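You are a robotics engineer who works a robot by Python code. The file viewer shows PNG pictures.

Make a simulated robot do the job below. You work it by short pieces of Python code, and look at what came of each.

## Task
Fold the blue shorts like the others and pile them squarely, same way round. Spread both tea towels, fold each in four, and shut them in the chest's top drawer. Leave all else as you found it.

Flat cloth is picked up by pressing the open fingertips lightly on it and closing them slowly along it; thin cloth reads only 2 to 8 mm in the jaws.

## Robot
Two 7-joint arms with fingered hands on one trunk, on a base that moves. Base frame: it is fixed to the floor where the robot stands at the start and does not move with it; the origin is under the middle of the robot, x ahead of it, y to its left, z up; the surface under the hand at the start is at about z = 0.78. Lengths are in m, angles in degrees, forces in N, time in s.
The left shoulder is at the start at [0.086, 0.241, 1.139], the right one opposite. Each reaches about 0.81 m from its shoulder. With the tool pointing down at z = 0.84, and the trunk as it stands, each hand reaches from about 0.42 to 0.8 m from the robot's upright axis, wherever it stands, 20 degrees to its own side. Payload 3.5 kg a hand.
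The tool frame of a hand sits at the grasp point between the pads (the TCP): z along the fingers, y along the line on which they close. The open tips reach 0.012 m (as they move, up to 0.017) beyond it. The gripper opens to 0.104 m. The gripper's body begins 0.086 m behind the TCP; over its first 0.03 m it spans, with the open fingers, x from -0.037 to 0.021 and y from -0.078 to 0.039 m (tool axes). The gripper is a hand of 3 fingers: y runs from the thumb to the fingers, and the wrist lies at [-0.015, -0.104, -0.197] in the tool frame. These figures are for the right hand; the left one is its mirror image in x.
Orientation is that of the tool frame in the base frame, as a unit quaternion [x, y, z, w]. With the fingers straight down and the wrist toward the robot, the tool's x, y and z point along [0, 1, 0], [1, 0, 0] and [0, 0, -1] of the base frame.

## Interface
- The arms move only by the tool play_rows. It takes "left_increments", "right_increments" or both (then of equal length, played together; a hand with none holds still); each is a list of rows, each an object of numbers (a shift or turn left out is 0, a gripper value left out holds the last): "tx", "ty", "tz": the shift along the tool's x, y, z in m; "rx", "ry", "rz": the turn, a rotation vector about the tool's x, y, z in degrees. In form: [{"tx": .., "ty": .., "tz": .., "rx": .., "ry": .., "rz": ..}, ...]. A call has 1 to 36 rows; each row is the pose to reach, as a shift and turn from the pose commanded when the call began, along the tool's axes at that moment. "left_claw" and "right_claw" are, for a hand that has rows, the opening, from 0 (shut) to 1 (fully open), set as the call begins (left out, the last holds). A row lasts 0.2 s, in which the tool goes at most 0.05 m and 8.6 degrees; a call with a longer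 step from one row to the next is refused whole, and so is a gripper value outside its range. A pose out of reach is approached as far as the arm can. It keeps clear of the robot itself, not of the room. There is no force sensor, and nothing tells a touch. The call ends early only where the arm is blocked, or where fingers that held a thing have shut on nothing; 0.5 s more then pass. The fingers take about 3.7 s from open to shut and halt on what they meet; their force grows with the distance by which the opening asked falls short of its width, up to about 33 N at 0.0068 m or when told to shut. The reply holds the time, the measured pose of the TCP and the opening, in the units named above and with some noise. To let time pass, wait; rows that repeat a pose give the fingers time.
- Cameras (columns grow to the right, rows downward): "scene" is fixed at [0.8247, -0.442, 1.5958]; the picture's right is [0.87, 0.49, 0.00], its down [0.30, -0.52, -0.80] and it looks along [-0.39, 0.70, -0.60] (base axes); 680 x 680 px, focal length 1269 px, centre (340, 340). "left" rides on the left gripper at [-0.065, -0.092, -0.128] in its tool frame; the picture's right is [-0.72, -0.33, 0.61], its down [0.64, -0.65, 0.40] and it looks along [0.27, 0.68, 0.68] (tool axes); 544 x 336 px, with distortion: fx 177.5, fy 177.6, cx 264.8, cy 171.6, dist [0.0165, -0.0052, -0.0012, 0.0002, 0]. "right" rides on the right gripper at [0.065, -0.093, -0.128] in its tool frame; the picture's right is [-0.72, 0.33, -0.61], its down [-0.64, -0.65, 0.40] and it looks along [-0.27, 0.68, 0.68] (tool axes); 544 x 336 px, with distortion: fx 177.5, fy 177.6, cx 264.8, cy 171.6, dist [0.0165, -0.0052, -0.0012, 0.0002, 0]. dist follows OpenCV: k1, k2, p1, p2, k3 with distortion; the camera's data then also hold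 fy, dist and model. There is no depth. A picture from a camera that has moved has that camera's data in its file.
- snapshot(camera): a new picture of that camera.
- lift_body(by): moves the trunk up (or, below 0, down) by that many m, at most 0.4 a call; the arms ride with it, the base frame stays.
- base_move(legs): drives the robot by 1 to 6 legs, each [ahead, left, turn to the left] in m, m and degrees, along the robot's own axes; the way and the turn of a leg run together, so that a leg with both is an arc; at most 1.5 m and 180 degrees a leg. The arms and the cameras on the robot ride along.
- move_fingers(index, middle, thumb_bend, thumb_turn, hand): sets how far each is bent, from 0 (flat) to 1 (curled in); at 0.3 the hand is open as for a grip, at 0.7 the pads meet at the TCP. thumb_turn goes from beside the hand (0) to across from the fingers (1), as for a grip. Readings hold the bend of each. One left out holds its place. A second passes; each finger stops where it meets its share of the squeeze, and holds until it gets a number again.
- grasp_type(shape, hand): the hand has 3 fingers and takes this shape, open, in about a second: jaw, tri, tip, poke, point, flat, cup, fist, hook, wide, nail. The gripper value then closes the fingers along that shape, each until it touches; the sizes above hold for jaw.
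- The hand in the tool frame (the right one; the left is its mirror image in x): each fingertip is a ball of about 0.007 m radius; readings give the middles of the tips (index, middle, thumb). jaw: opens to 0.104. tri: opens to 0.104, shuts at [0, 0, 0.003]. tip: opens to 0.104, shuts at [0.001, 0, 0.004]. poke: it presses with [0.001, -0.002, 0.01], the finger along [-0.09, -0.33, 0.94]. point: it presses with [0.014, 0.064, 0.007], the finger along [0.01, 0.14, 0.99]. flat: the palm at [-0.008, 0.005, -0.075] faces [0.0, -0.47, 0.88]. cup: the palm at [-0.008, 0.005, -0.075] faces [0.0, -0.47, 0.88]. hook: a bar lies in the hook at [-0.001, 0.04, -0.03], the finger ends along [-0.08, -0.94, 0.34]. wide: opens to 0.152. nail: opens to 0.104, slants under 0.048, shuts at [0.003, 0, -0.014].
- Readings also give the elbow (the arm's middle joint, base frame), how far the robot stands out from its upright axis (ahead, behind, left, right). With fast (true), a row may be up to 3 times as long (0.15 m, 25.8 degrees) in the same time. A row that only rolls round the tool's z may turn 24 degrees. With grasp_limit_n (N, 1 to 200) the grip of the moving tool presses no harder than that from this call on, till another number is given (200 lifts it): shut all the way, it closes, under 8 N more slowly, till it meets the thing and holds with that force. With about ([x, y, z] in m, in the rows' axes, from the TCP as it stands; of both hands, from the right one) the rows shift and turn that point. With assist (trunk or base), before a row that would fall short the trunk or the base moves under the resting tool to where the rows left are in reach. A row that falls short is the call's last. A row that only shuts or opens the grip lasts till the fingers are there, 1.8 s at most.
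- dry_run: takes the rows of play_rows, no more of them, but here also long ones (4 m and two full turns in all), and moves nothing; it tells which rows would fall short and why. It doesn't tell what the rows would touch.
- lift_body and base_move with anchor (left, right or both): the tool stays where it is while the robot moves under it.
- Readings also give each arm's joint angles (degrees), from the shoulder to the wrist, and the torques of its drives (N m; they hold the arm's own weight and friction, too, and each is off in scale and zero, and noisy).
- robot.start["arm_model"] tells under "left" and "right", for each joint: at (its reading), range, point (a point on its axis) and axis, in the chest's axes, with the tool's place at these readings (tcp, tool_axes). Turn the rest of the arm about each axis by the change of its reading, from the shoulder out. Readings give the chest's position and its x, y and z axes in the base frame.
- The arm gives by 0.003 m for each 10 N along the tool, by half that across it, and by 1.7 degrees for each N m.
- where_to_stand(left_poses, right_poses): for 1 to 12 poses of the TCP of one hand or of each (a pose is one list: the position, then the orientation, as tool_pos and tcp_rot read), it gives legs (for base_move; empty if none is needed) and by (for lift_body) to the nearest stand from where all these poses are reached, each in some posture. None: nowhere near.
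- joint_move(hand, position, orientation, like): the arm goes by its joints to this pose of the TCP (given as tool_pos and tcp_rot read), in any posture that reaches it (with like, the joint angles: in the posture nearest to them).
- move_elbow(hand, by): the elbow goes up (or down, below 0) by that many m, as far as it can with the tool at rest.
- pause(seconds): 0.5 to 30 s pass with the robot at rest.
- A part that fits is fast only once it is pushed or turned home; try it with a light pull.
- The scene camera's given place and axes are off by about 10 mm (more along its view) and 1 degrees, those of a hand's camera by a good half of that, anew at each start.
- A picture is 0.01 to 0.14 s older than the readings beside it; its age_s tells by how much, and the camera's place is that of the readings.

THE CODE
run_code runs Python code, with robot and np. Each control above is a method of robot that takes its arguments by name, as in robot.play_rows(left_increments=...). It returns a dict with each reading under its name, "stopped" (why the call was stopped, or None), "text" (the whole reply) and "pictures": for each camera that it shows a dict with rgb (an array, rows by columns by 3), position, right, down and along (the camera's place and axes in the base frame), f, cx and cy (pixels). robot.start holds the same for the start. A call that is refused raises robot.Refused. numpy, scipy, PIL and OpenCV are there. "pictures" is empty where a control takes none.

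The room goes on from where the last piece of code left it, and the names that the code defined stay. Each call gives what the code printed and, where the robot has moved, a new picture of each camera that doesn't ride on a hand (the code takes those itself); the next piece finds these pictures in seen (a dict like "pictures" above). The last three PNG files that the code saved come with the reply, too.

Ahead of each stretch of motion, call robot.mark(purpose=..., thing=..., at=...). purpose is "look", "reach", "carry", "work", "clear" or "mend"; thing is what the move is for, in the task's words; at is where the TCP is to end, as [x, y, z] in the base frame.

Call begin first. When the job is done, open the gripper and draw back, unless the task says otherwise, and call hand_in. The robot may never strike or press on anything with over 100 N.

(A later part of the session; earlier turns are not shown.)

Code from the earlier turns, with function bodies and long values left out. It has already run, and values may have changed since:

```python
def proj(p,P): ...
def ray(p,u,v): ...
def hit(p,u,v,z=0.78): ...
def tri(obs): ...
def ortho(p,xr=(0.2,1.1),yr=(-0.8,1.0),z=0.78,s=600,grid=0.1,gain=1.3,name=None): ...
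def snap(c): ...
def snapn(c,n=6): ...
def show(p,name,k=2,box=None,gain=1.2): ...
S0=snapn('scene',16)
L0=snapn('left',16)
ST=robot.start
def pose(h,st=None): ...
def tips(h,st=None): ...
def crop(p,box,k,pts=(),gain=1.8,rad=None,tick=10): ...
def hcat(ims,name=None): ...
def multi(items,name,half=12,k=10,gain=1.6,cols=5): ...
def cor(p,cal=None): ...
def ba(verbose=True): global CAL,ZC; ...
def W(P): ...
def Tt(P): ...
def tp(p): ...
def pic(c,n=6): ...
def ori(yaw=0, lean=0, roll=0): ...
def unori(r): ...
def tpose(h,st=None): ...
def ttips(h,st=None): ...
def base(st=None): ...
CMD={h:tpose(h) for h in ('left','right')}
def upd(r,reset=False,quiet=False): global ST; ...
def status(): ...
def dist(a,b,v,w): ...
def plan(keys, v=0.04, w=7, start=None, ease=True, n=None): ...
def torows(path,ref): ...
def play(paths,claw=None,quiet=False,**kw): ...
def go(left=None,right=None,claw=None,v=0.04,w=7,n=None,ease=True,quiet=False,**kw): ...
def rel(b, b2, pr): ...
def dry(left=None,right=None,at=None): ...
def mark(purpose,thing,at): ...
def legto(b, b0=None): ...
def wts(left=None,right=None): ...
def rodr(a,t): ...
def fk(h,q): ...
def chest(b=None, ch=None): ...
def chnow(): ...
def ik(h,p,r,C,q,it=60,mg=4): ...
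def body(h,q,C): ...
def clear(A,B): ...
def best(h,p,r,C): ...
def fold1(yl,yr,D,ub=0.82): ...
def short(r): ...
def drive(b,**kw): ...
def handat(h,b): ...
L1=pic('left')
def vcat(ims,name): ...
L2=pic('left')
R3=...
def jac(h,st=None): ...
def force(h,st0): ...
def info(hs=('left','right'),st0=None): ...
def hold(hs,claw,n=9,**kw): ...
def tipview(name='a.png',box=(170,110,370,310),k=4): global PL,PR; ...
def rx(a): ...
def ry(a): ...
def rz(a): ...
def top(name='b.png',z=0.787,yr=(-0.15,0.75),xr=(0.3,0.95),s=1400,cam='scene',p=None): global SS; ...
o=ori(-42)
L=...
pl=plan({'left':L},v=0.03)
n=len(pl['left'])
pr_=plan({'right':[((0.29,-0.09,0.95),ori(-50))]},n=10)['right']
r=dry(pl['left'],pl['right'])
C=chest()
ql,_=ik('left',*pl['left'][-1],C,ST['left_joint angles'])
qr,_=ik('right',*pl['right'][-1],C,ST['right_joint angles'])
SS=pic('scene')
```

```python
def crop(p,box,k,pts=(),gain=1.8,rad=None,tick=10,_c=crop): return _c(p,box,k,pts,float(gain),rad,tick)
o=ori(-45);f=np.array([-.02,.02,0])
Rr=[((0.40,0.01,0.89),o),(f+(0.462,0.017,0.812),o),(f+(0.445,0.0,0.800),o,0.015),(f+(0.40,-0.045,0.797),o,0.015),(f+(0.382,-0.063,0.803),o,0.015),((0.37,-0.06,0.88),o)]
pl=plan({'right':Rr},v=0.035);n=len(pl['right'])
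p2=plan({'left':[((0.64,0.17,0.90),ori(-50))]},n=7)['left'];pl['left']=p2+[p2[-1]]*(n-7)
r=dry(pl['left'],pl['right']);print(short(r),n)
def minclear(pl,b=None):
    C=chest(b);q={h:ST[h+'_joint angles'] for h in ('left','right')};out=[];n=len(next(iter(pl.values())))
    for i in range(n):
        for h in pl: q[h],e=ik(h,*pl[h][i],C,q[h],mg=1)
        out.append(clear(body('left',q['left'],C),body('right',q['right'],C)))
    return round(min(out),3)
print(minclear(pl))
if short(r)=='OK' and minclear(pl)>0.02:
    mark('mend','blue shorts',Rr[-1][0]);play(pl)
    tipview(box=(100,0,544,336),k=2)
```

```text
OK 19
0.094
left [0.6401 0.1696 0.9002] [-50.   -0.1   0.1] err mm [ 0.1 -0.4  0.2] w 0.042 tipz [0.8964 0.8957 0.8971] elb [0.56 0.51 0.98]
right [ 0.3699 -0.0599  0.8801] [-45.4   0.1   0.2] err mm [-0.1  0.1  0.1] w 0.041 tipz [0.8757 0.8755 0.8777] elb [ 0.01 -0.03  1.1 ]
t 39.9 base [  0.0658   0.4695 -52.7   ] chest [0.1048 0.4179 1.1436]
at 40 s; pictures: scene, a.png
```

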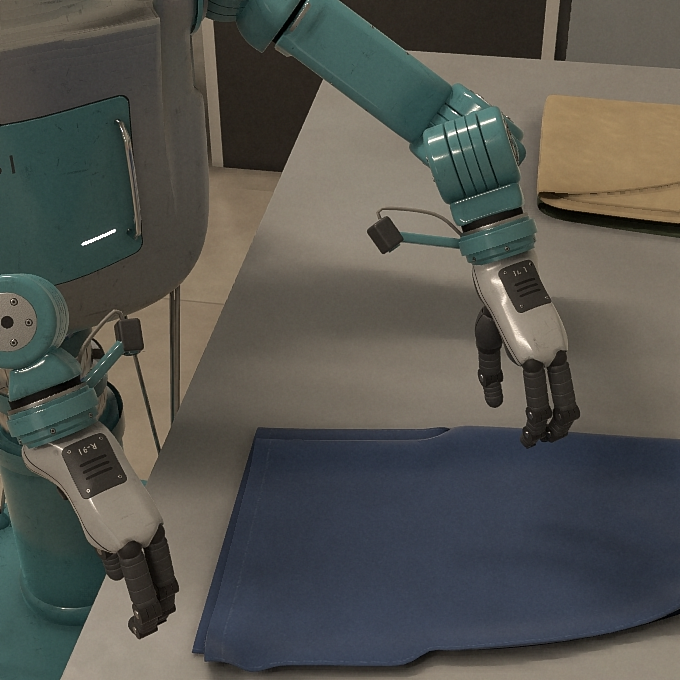

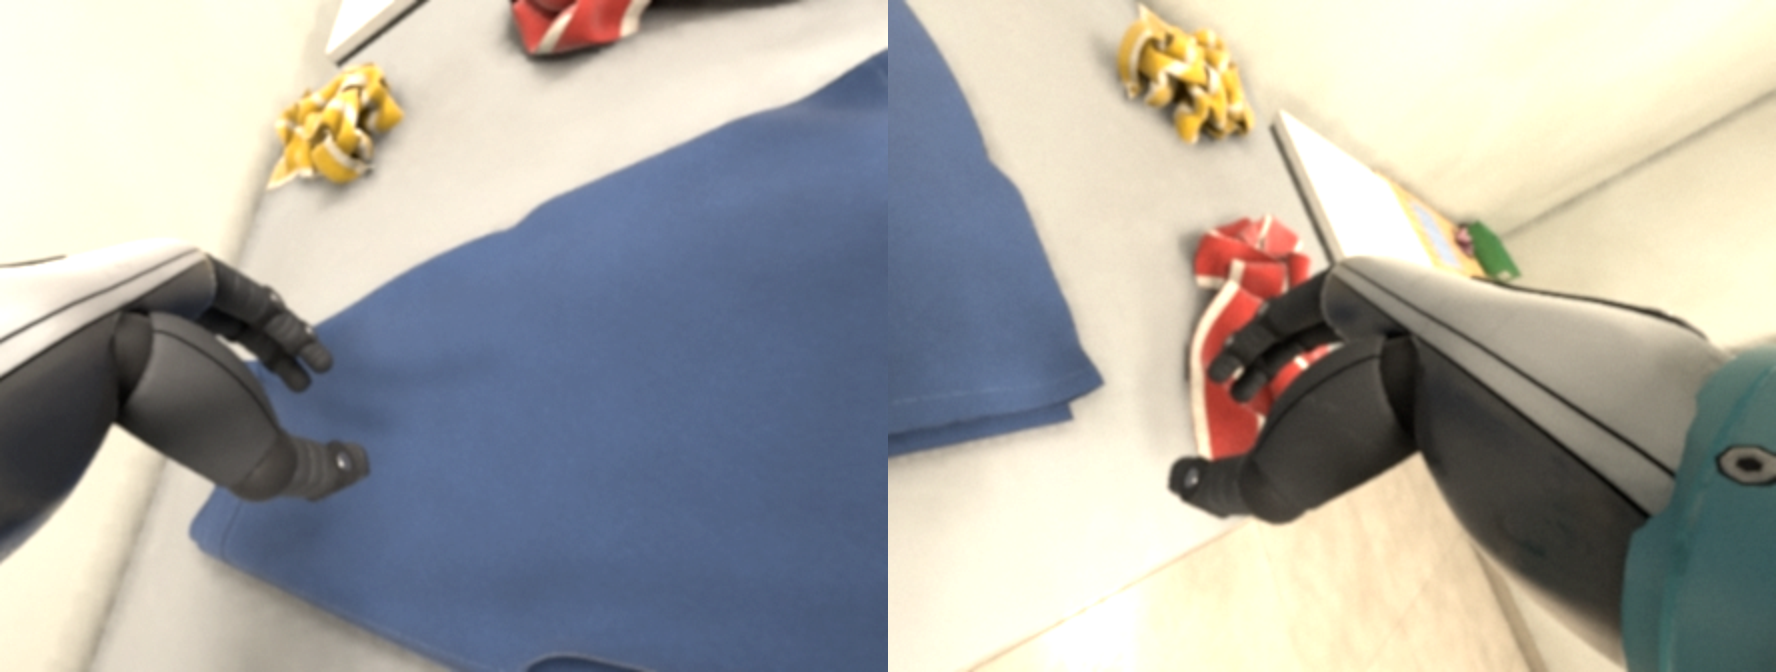

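```python
ARCH={'tw1':PR,'tw1L':PL}
b=(0.066,0.13,1.0)
mark('reach','blue shorts',handat('left',b))
drive(b)
ARCH['tw2']=pic('right');ARCH['tw2L']=pic('left')
o=ori(2.5)
GL=np.array([0.594,0.237,0]);GR=np.array([0.603,0.027,0])
pl=plan({'left':[((0.60,0.27,0.87),o),(GL+[0,0,.83],o)],'right':[((0.61,0.02,0.86),o),(GR+[0,0,.83],o)]})
r=dry(pl['left'],pl['right']);print(short(r),minclear(pl))
if short(r)=='OK':
    mark('reach','blue shorts',GL+[0,0,.83]);play(pl,claw={'left':.55,'right':.55})
    tipview(box=(0,0,544,336),k=2)
    SS=pic('scene')
    hcat([top(None,yr=(-0.1,0.35),z=.785,p=p,s=1100) for p in (SS,PL,PR)],'b.png')
show(ARCH['tw2'],'c.png')
```

```text
left [0.6533 0.3958 0.9004] [ 1.7 -0.1  0.1] err mm [0. 0. 0.] w 0.042 tipz [0.8967 0.8959 0.8972] elb [0.34 0.55 0.98]
right [0.6654 0.0415 0.8801] [6.3 0.1 0.2] err mm [0. 0. 0.] w 0.041 tipz [0.8757 0.8755 0.8777] elb [ 0.42 -0.23  1.1 ]
t 42.8 base [ 0.0592  0.1327 -1.1   ] chest [0.1263 0.1304 1.1436]
clock: 42.8
OK 0.03
left [0.5939 0.237  0.8293] [ 2.2 -0.1  0.2] err mm [-0.1 -0.  -0.7] w 0.055 tipz [0.8247 0.8252 0.8262] elb [0.34 0.46 0.92]
right [0.6032 0.0273 0.8301] [ 2.8 -0.1  0.2] err mm [0.2 0.3 0.1] w 0.0575 tipz [0.8262 0.8268 0.8268] elb [ 0.4  -0.25  1.07]
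t 44.5 base [ 0.0594  0.1324 -1.    ] chest [0.1265 0.1302 1.1436]
at 45 s; pictures: scene, b.png, c.png
```

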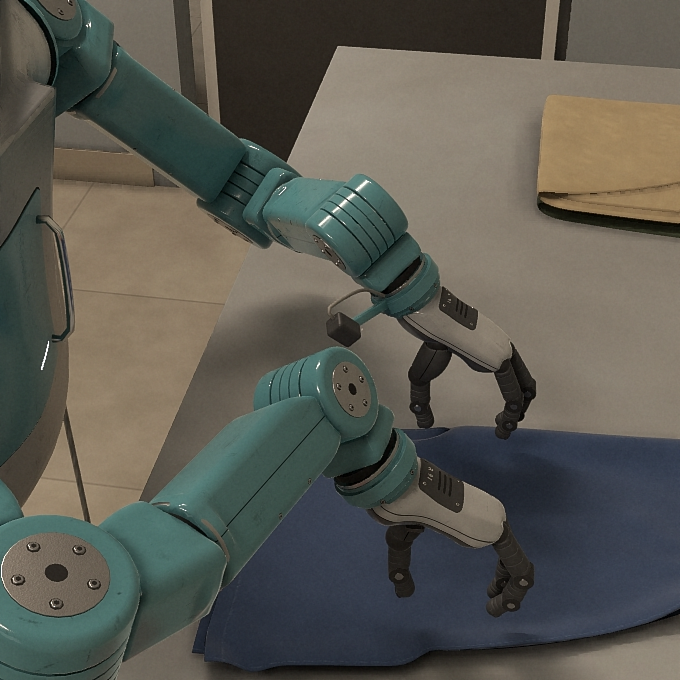

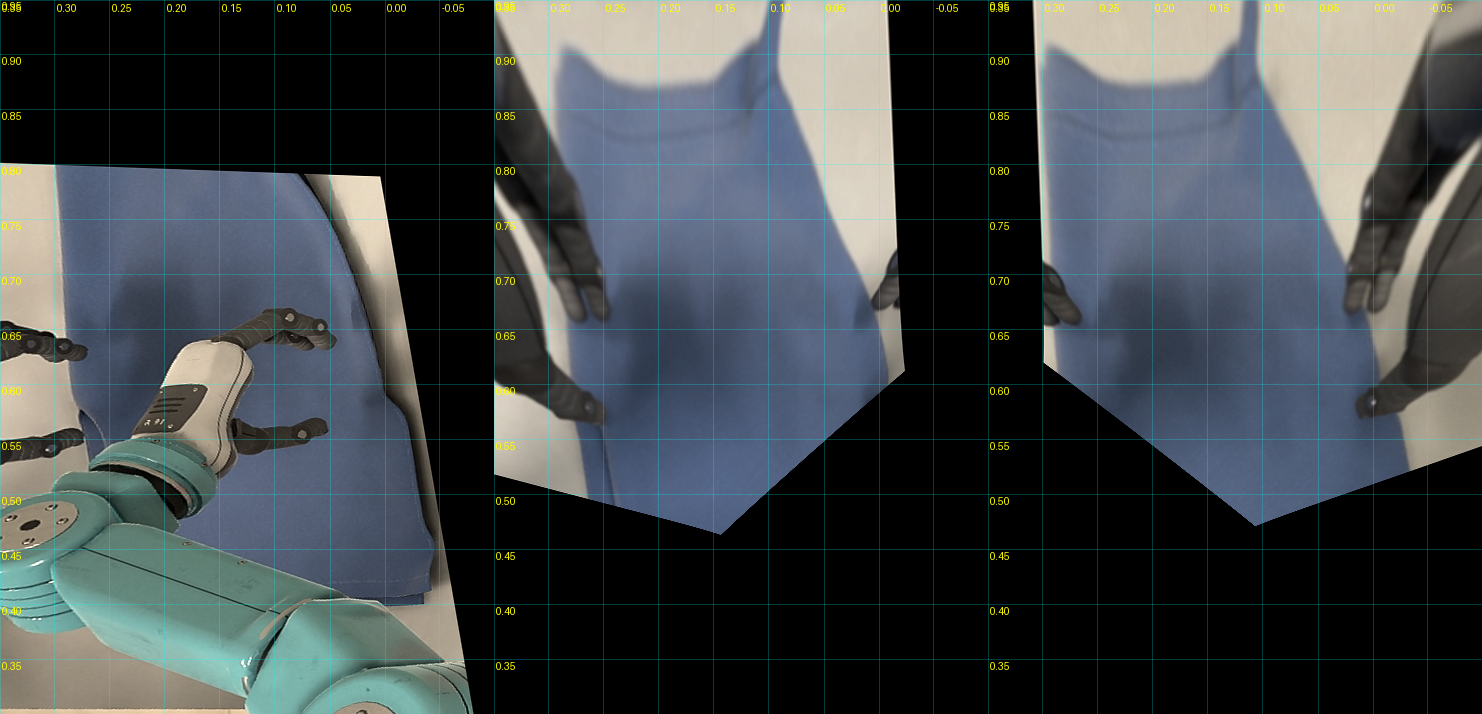

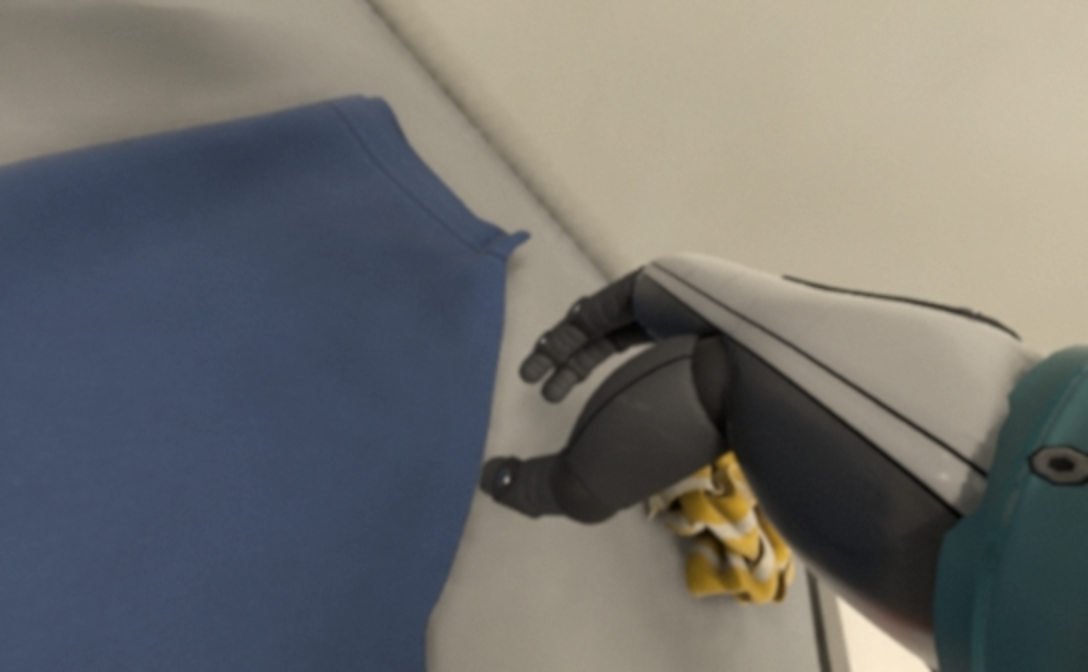

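```python
o=ori(2.5,0.8)
mark('reach','blue shorts',GL+[0,0,.792])
go([(GL+[0,0,.802],o,.02),(GL+[0,0,.7915],o,.006)],[(GR+[0,0,.802],o,.02),(GR+[0,0,.7915],o,.006)],quiet=True);info()
e=[tpose(h)[0][2]-CMD[h][0][2] for h in ('left','right')]
if min(e)>0.0015:
    mark('work','blue shorts',GL+[0,0,.792])
    hold(['left','right'],0,n=10);info()
tipview()
```

```text
left cmdz 0.7915 err [-0.3 -0.1  3.1] w 0.0565 tips [[36.3, 4.5], [35.2, 4.1], [-36.5, 3.2]] low [0.7836 0.7841 0.7839] F 
  right cmdz 0.7915 err [0.3 0.5 3.8] w 0.0578 tips [[35.0, 4.2], [36.1, 3.2], [-36.7, 3.4]] low [0.7845 0.7856 0.7844] F 
  left cmdz 0.7915 err [ 1.3 -1.1  5.6] w 0.0 tips [[3.0, 3.9], [2.0, 4.0], [-14.3, 3.6]] low [0.7863 0.7861 0.7862] F 
  right cmdz 0.7915 err [-0.5  1.2  3.7] w 0.0 tips [[-1.2, 3.0], [-2.8, 3.3], [-21.4, 2.4]] low [0.7852 0.7849 0.7856] F
at 51 s; pictures: scene, a.png
```

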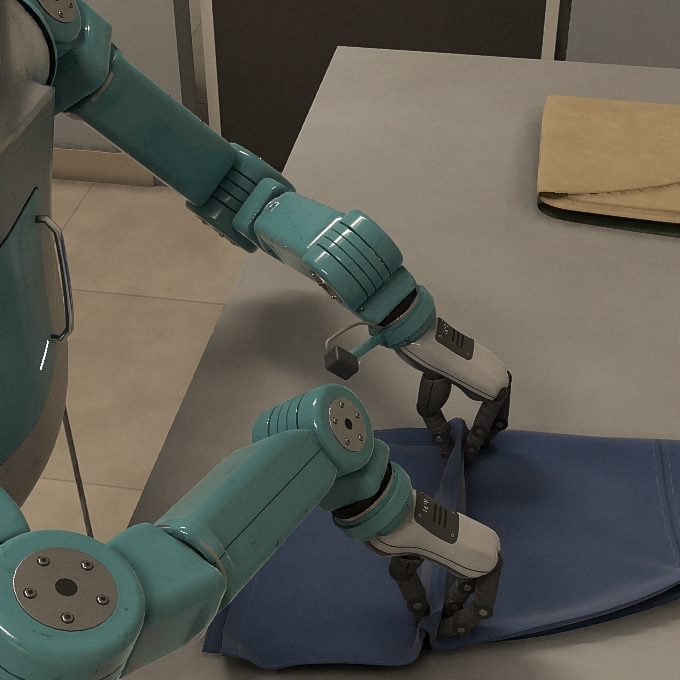

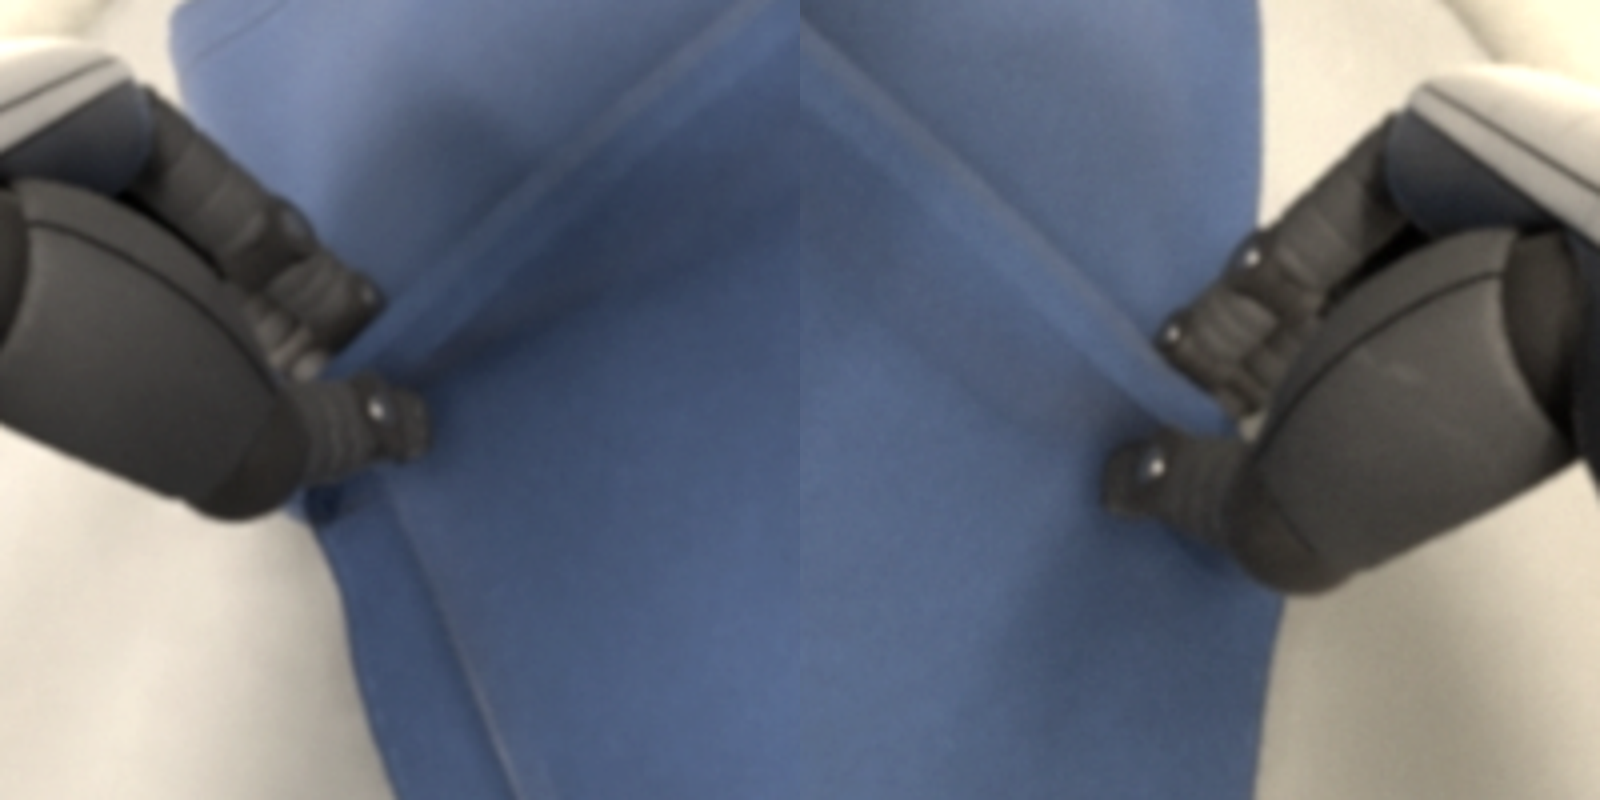

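```python
status()
SS=pic('scene',12)
crop(SS,(370,560,520,680),8,gain=2.6).save('a.png')
top('b.png',yr=(-0.1,0.35),z=.785,p=SS,s=1400)
```

```text
left [0.5953 0.2359 0.7971] [ 2.4  1.2 -0.1] err mm [ 1.3 -1.1  5.6] w 0.0 tipz [0.7933 0.7931 0.7932] elb [0.33 0.47 0.91]
right [0.6025 0.0282 0.7952] [ 2.5  0.6 -0.1] err mm [-0.5  1.2  3.7] w 0.0 tipz [0.7922 0.7919 0.7926] elb [ 0.4  -0.25  1.05]
t 50.7 base [ 0.0594  0.1324 -1.    ] chest [0.1255 0.1301 1.1436]
at 51 s; pictures: a.png, b.png
```

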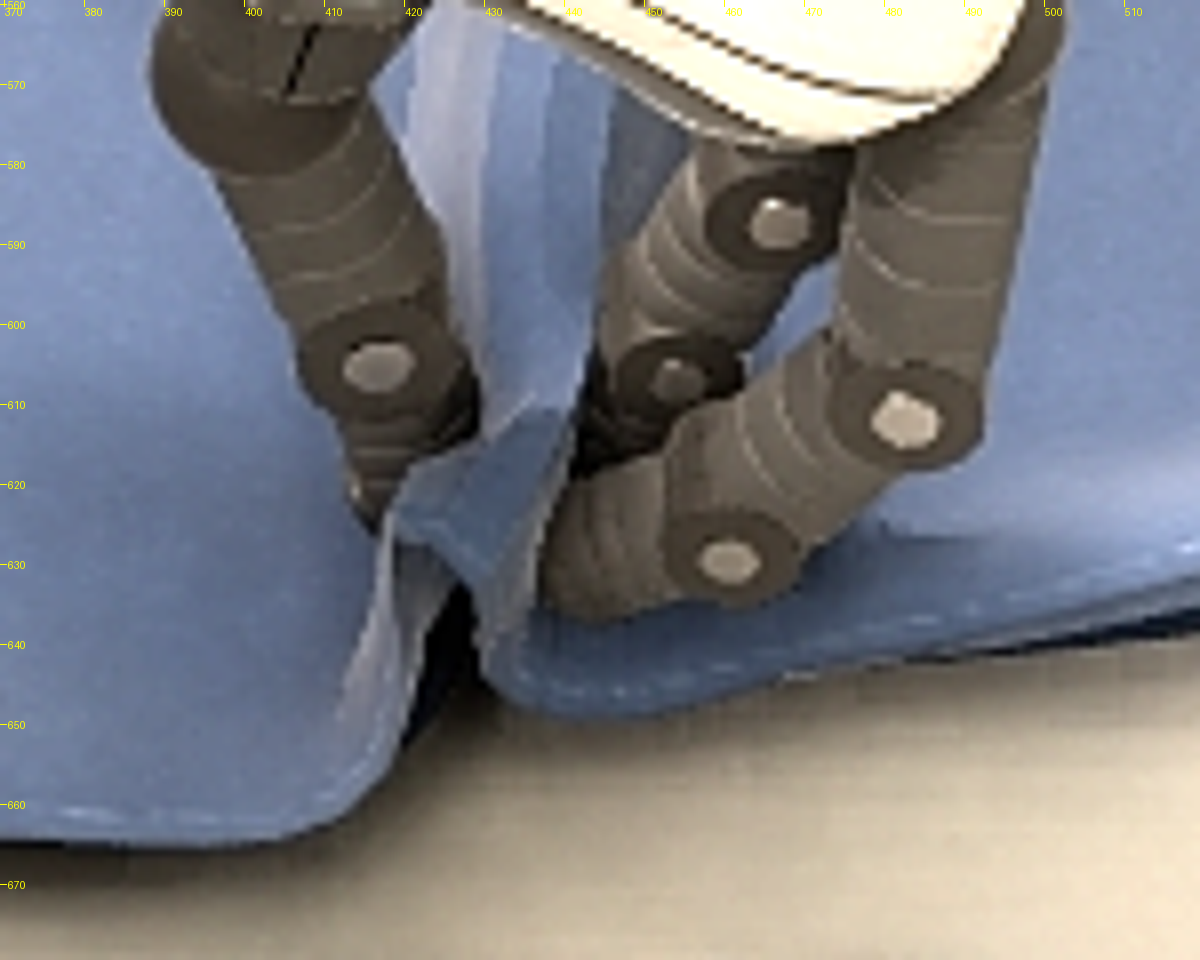

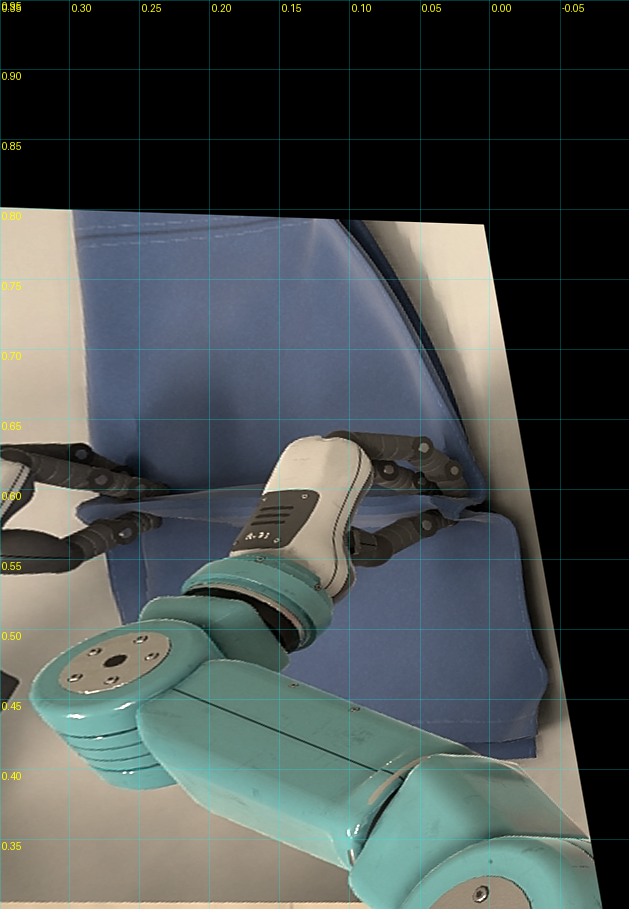

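```python
o=ori(2.0,3)
mark('carry','blue shorts',GL+[0,0,.87])
go([(GL+[0.002,0,.815],o,.01),(GL+[.005,0,.875],o,.025)],[(GR+[0.002,0,.815],o,.01),(GR+[.005,0,.875],o,.025)],quiet=True);info()
SS=pic('scene');crop(SS,(200,380,680,680),3,gain=2.2,tick=0).save('b.png')
```

```text
left cmdz 0.8750 err [-0.5 -0.4 -0.3] w 0.0 tips [[3.0, 3.9], [0.9, 4.7], [-14.3, 3.6]] low [0.8639 0.8631 0.8634] F 
  right cmdz 0.8750 err [-0.2  0.3 -0.1] w 0.0 tips [[-1.2, 3.0], [-3.3, 3.6], [-20.3, 2.3]] low [0.8648 0.8641 0.8645] F
at 53 s; pictures: scene, b.png
```

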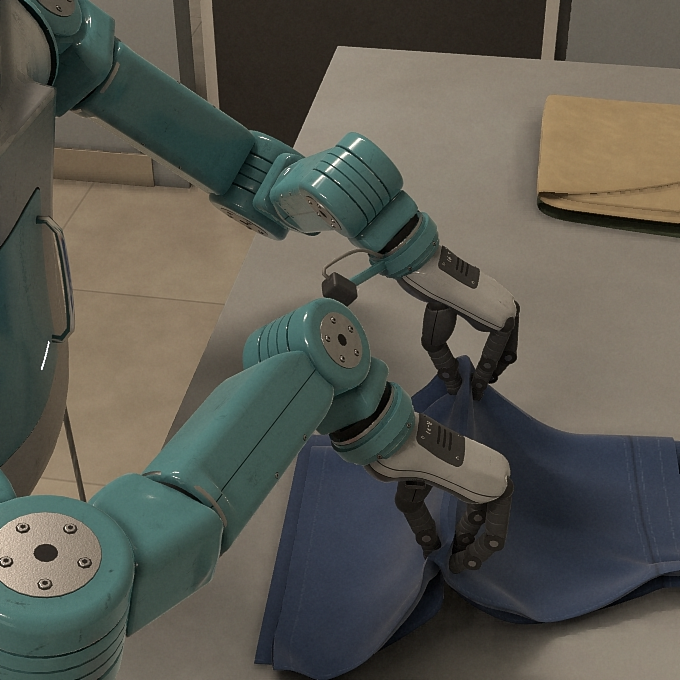

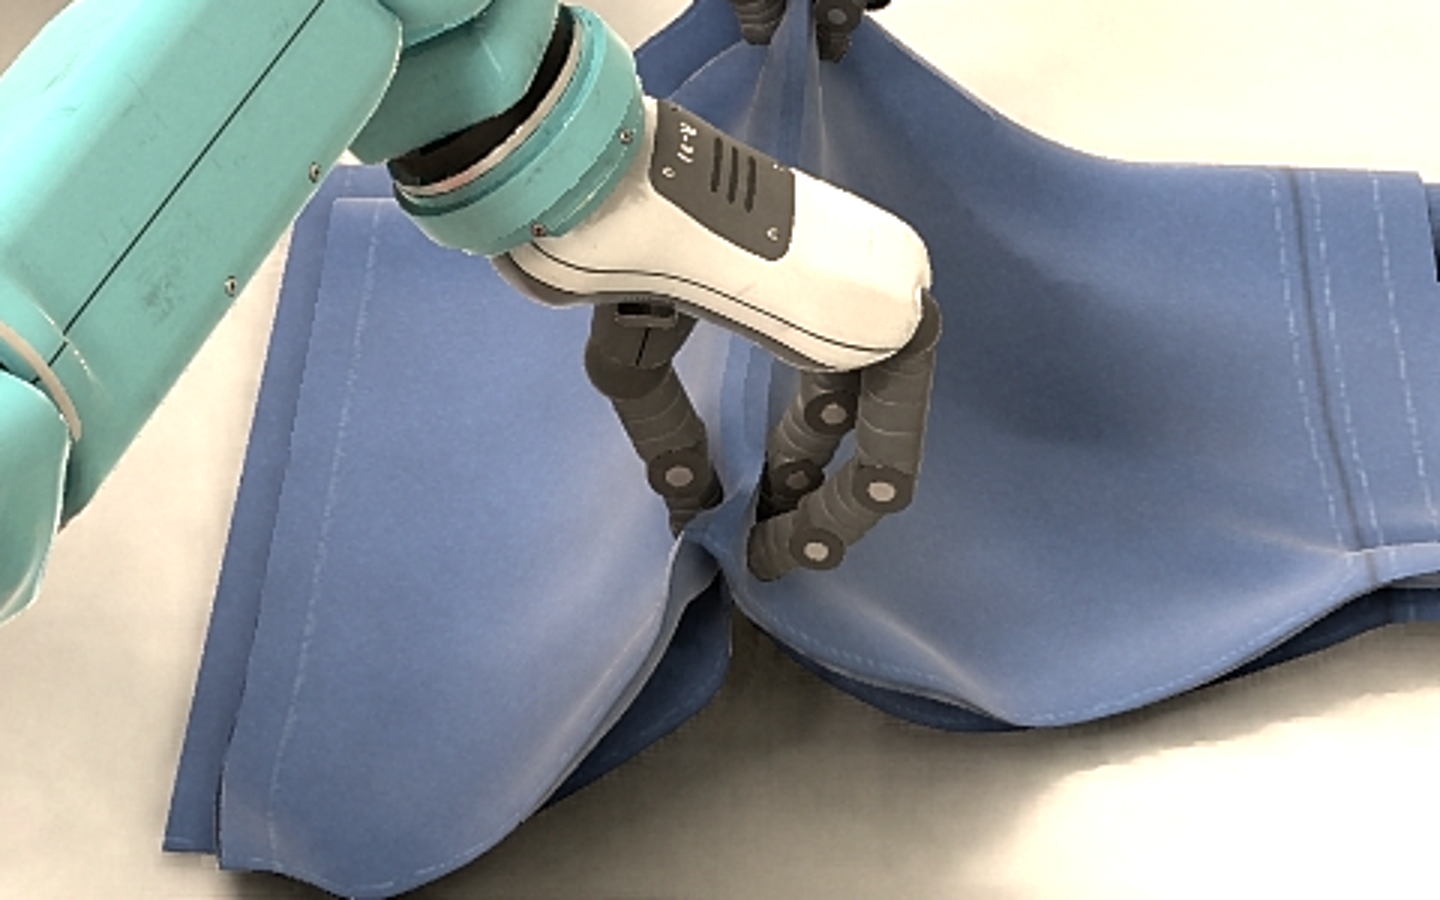

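```python
def pair(u,vc,z,o,half=0.1045,tilt=0.0,v=None):
    d=np.array([-np.sin(np.radians(tilt)),np.cos(np.radians(tilt)),0])*half;c=np.array([u,vc,z])
    return ((c+d,o)+((v,) if v else ()),(c-d,o)+((v,) if v else ()))
def unzip(k): return {'left':[a for a,b in k],'right':[b for a,b in k]}
K=[pair(0.62,0.132,1.0,ori(1.5,10),tilt=1.5),pair(0.70,0.132,1.085,ori(0.5,24),tilt=0.5),pair(0.78,0.132,1.095,ori(0.3,35),tilt=0.3)]
pl=plan(unzip(K),v=0.03)
K2=[pair(0.915,0.132,1.075,ori(0.3,48),tilt=.3),pair(0.79,0.132,0.94,ori(0.3,45),tilt=.3),pair(0.664,0.132,0.84,ori(0.3,42),tilt=.3)]
r=dry(pl['left']+unzip(K2)['left'],pl['right']+unzip(K2)['right']);print(len(pl['left']),short(r))
r=dry(pl['left'],pl['right']);print(short(r),minclear(pl))
if short(r)=='OK':
    mark('carry','blue shorts',K[-1][0][0]);play(pl)
    tipview(box=(0,0,544,336),k=1);SS=pic('scene')
```

```text
13 r row 15, 16 (row 15: joint 3, 5 at its end (1 is at the shoulder); short by 0.07 m and 2.0 degrees; another posture of the arm rea
OK 0.029
left [0.7798 0.2363 1.0947] [ 0.4 34.5  0.1] err mm [ 0.4 -0.1 -0.3] w 0.0 tipz [1.0934 1.0924 1.0845] elb [0.43 0.43 1.04]
right [0.7807 0.0277 1.0948] [ 0.3 34.8  0.1] err mm [ 0.1  0.2 -0.2] w 0.0 tipz [1.0914 1.0909 1.0821] elb [ 0.42 -0.22  1.16]
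t 55.9 base [ 0.0594  0.1324 -1.    ] chest [0.1266 0.1302 1.1437]
at 59 s; pictures: scene, a.png
```

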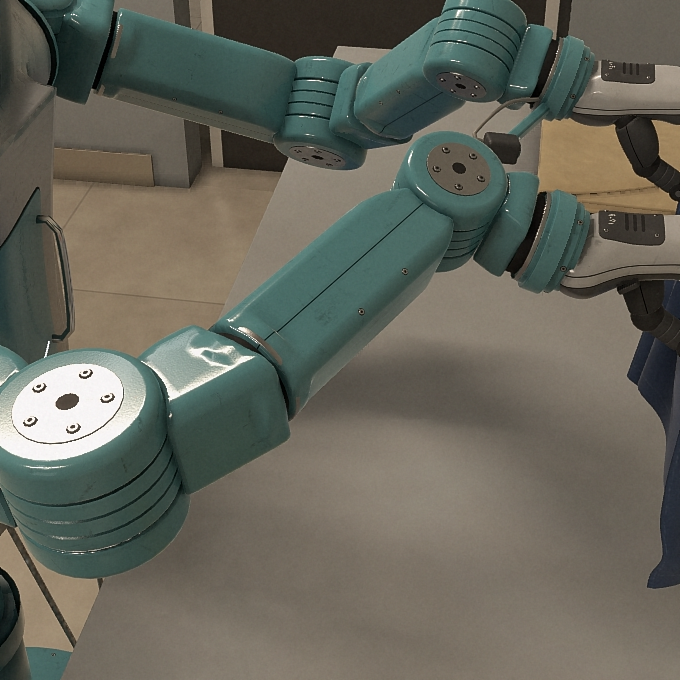

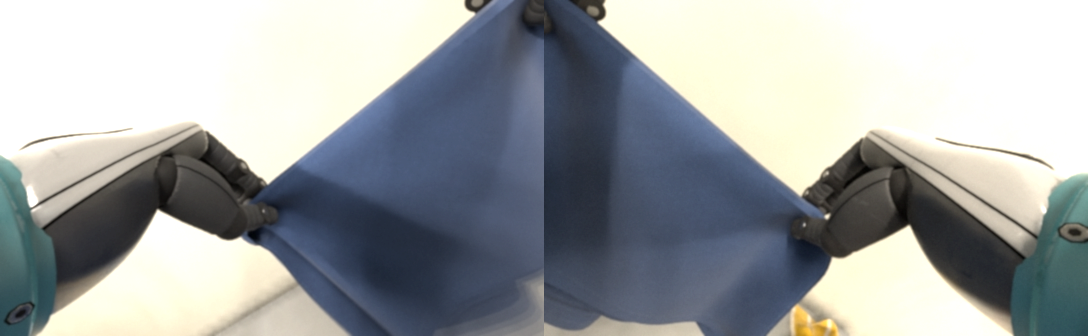

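```python
print(ST['left_joint angles'],ST['right_joint angles'])
def laydown(vc,l0,l1,l2,u0=0.915):
    return [pair(u0,vc,1.08,ori(0.3,l0),tilt=.3),pair(0.795,vc,0.945,ori(0.3,l1),tilt=.3),pair(0.664,vc,0.84,ori(0.3,l2),tilt=.3)]
for b in [(0.065,0.847,0),(0.075,0.847,0),(0.075,0.80,0)]:
  for ls in [(48,45,42),(42,36,30),(40,30,25),(38,30,35)]:
    st={h:rel(base(),b,CMD[h]) for h in CMD}
    pl=plan(unzip(laydown(0.847,*ls)),start=st,v=0.035)
    r=dry(pl['left'],pl['right'],at=b);print(b,ls,len(pl['left']),short(r))
```

```text
[77.0, 15.1, -42.4, 89.7, 6.8, -76.7, 42.7] [103.7, 25.0, -83.7, 87.1, -153.5, 65.7, -107.6]
(0.065, 0.847, 0) (48, 45, 42) 16 r row 9, 10, 11, 12, 13, 14, 15, 16 (row 9: joint 3, 5 at its end (1 is at the shoulder); short by 0.031 m and 1.0 degrees; another
(0.065, 0.847, 0) (42, 36, 30) 16 r row 15, 16 (row 15: joint 3, 5 at its end (1 is at the shoulder); short by 0.029 m and 1.0 degrees; another posture of the arm re
(0.065, 0.847, 0) (40, 30, 25) 16 OK
(0.065, 0.847, 0) (38, 30, 35) 16 r row 14, 15, 16 (row 14: joint 3, 5 at its end (1 is at the shoulder); short by 0.012 m and 1.0 degrees; another posture of the ar
(0.075, 0.847, 0) (48, 45, 42) 15 r row 8, 9, 10, 11, 12, 13, 14, 15 (row 8: joint 3, 5 at its end (1 is at the shoulder); short by 0.021 m and 1.0 degrees; another 
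(0.075, 0.847, 0) (42, 36, 30) 15 r row 14, 15 (row 14: joint 3, 5 at its end (1 is at the shoulder); short by 0.031 m and 1.0 degrees; another posture of the arm re
(0.075, 0.847, 0) (40, 30, 25) 15 OK
(0.075, 0.847, 0) (38, 30, 35) 15 r row 13, 14, 15 (row 13: joint 3, 5 at its end (1 is at the shoulder); short by 0.012 m and 1.0 degrees; another posture of the ar
(0.075, 0.8, 0) (48, 45, 42) 16 r row 12, 13, 14, 15, 16 (row 12: joint 3, 5 at its end (1 is at the shoulder); short by 0.022 m and 1.0 degrees; another posture o
(0.075, 0.8, 0) (42, 36, 30) 16 OK
(0.075, 0.8, 0) (40, 30, 25) 16 OK
(0.075, 0.8, 0) (38, 30, 35) 16 OK
at 59 s; pictures: scene
```

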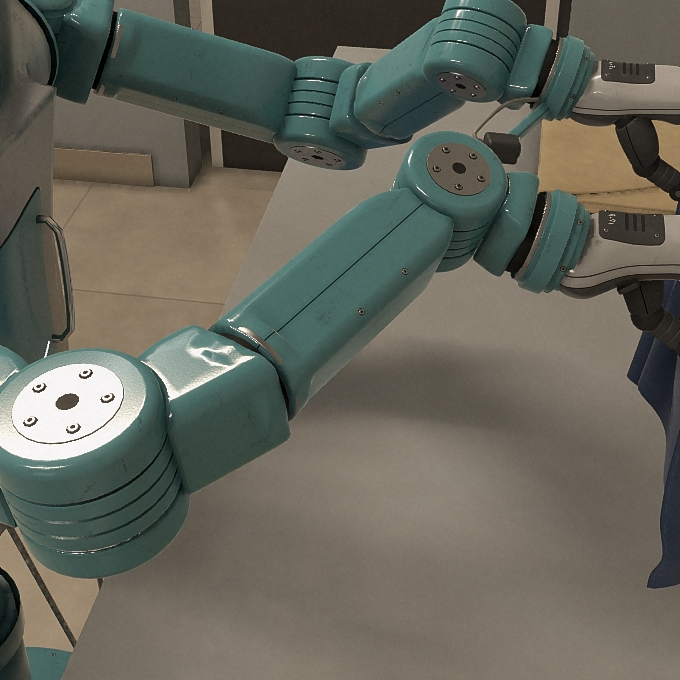

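```python
b=(0.068,0.812,0)
mark('carry','blue shorts',handat('left',b))
drive(b)
tipview(box=(0,0,544,336),k=2);SS=pic('scene');crop(SS,(420,0,680,260),4,gain=2.0,tick=20).save('b.png')
```

```text
left [0.7847 0.931  1.094 ] [ 1.5 34.9  0.2] err mm [0. 0. 0.] w 0.0 tipz [1.0927 1.0918 1.0837] elb [0.43 1.11 1.04]
right [0.7896 0.7225 1.0949] [ 1.4 34.8  0.2] err mm [0. 0. 0.] w 0.0 tipz [1.0915 1.091  1.0822] elb [0.44 0.47 1.16]
t 63.1 base [0.0659 0.8118 0.1   ] chest [0.1335 0.8127 1.1437]
clock: 63.1
at 64 s; pictures: scene, b.png
```

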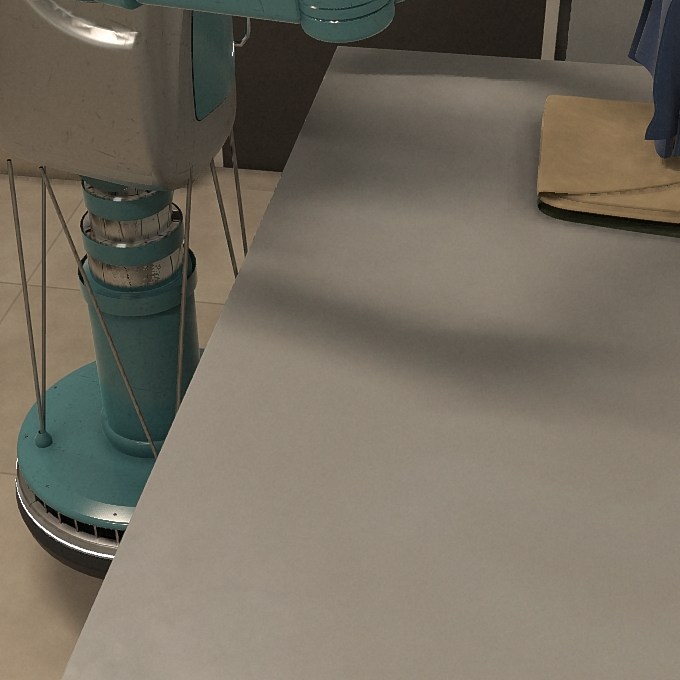

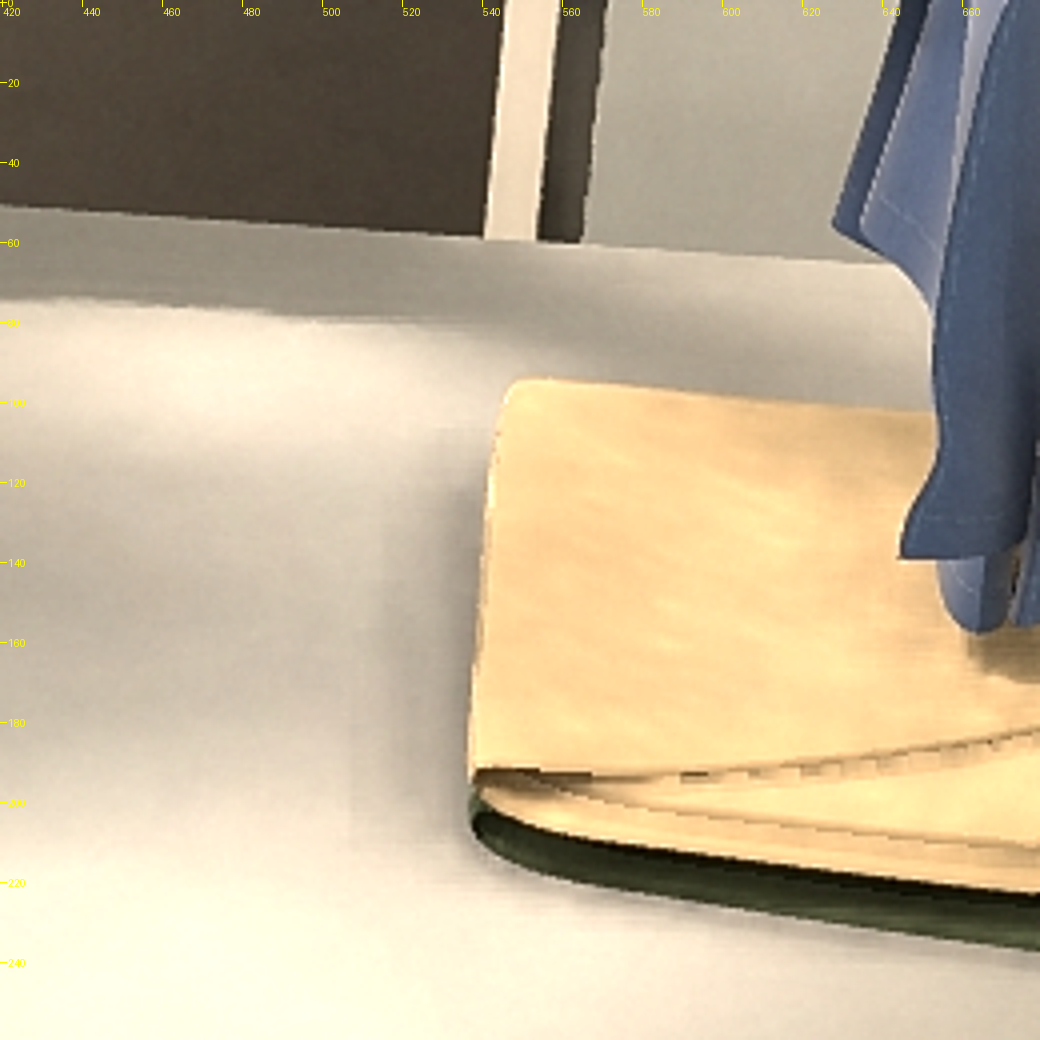

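```python
def hitv(p,u,v,vv):
    d=ray(p,u,v);return p['position']+d*(vv-p['position'][1])/d[1]
s=tp(SS)
print(hitv(s,665,157,0.785),hitv(s,645,138,0.665),hitv(s,628,55,0.93))
hcat([crop(PL,(0,0,544,336),2,gain=1.3,tick=0)],'a.png');crop(PR,(0,0,544,336),2,gain=1.3,tick=0).save('c.png')
```

```text
[0.7927 0.785  0.8346] [0.7547 0.665  0.9197] [0.7389 0.93   0.9036]
at 64 s; pictures: a.png, c.png
```

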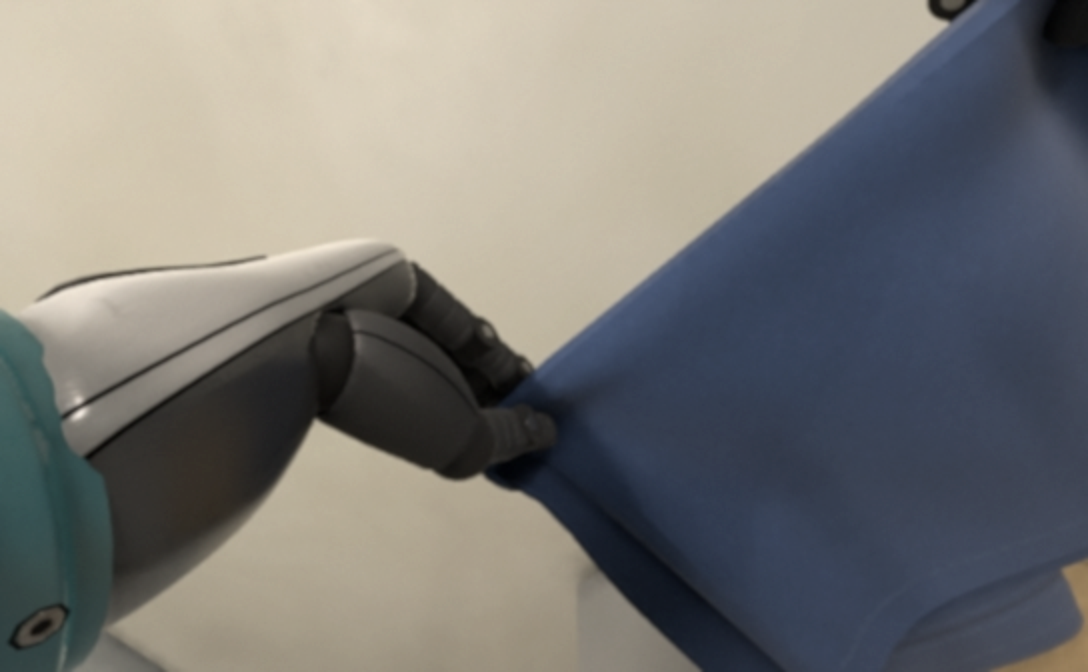

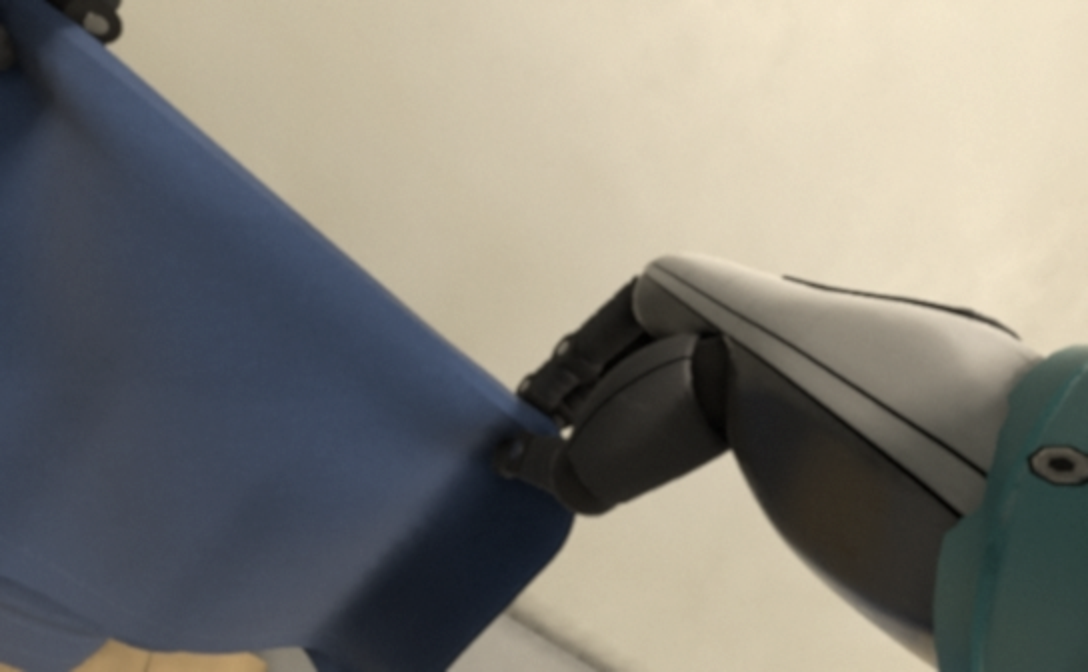

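```python
VC=0.847
def pp(u,z,l,v=None): return pair(u,VC,z,ori(0.3,l),tilt=.3,v=v)
for u0 in (0.93,0.92,0.91):
    K=[pp(u0-0.02,1.095,46),pp(u0,1.05,47),pp(u0-.04,0.992,42),pp(0.815,0.973,35),pp(0.76,0.945,32)]
    pl=plan(unzip(K),v=0.03)
    K2=unzip([pp(0.71,0.905,30),pp(0.664,0.836,28)])
    r=dry(pl['left']+K2['left'],pl['right']+K2['right']);print(u0,len(pl['left']),short(r))
    if short(r)=='OK':
        mark('carry','blue shorts',K2['left'][-1][0]);play(pl);break
PL=pic('left');PR=pic('right');SS=pic('scene')
crop(SS,(480,0,680,260),4,gain=2.0,tick=20).save('b.png');vcat([crop(p,(0,0,544,336),2,gain=1.4,tick=0) for p in (PL,PR)],'a.png')
```

```text
0.93 15 OK
left [0.76   0.9512 0.9451] [ 0.3 32.3  0.1] err mm [ 0.5 -0.3  0.1] w 0.0 tipz [0.9436 0.9427 0.9352] elb [0.38 1.14 0.96]
right [0.7607 0.7424 0.9453] [ 0.1 32.4 -0.2] err mm [ 0.1 -0.1  0.3] w 0.0 tipz [0.9419 0.9415 0.9332] elb [0.45 0.5  1.17]
t 67.8 base [0.0658 0.8121 0.1   ] chest [0.1336 0.8128 1.1435]
at 68 s; pictures: scene, b.png, a.png
```

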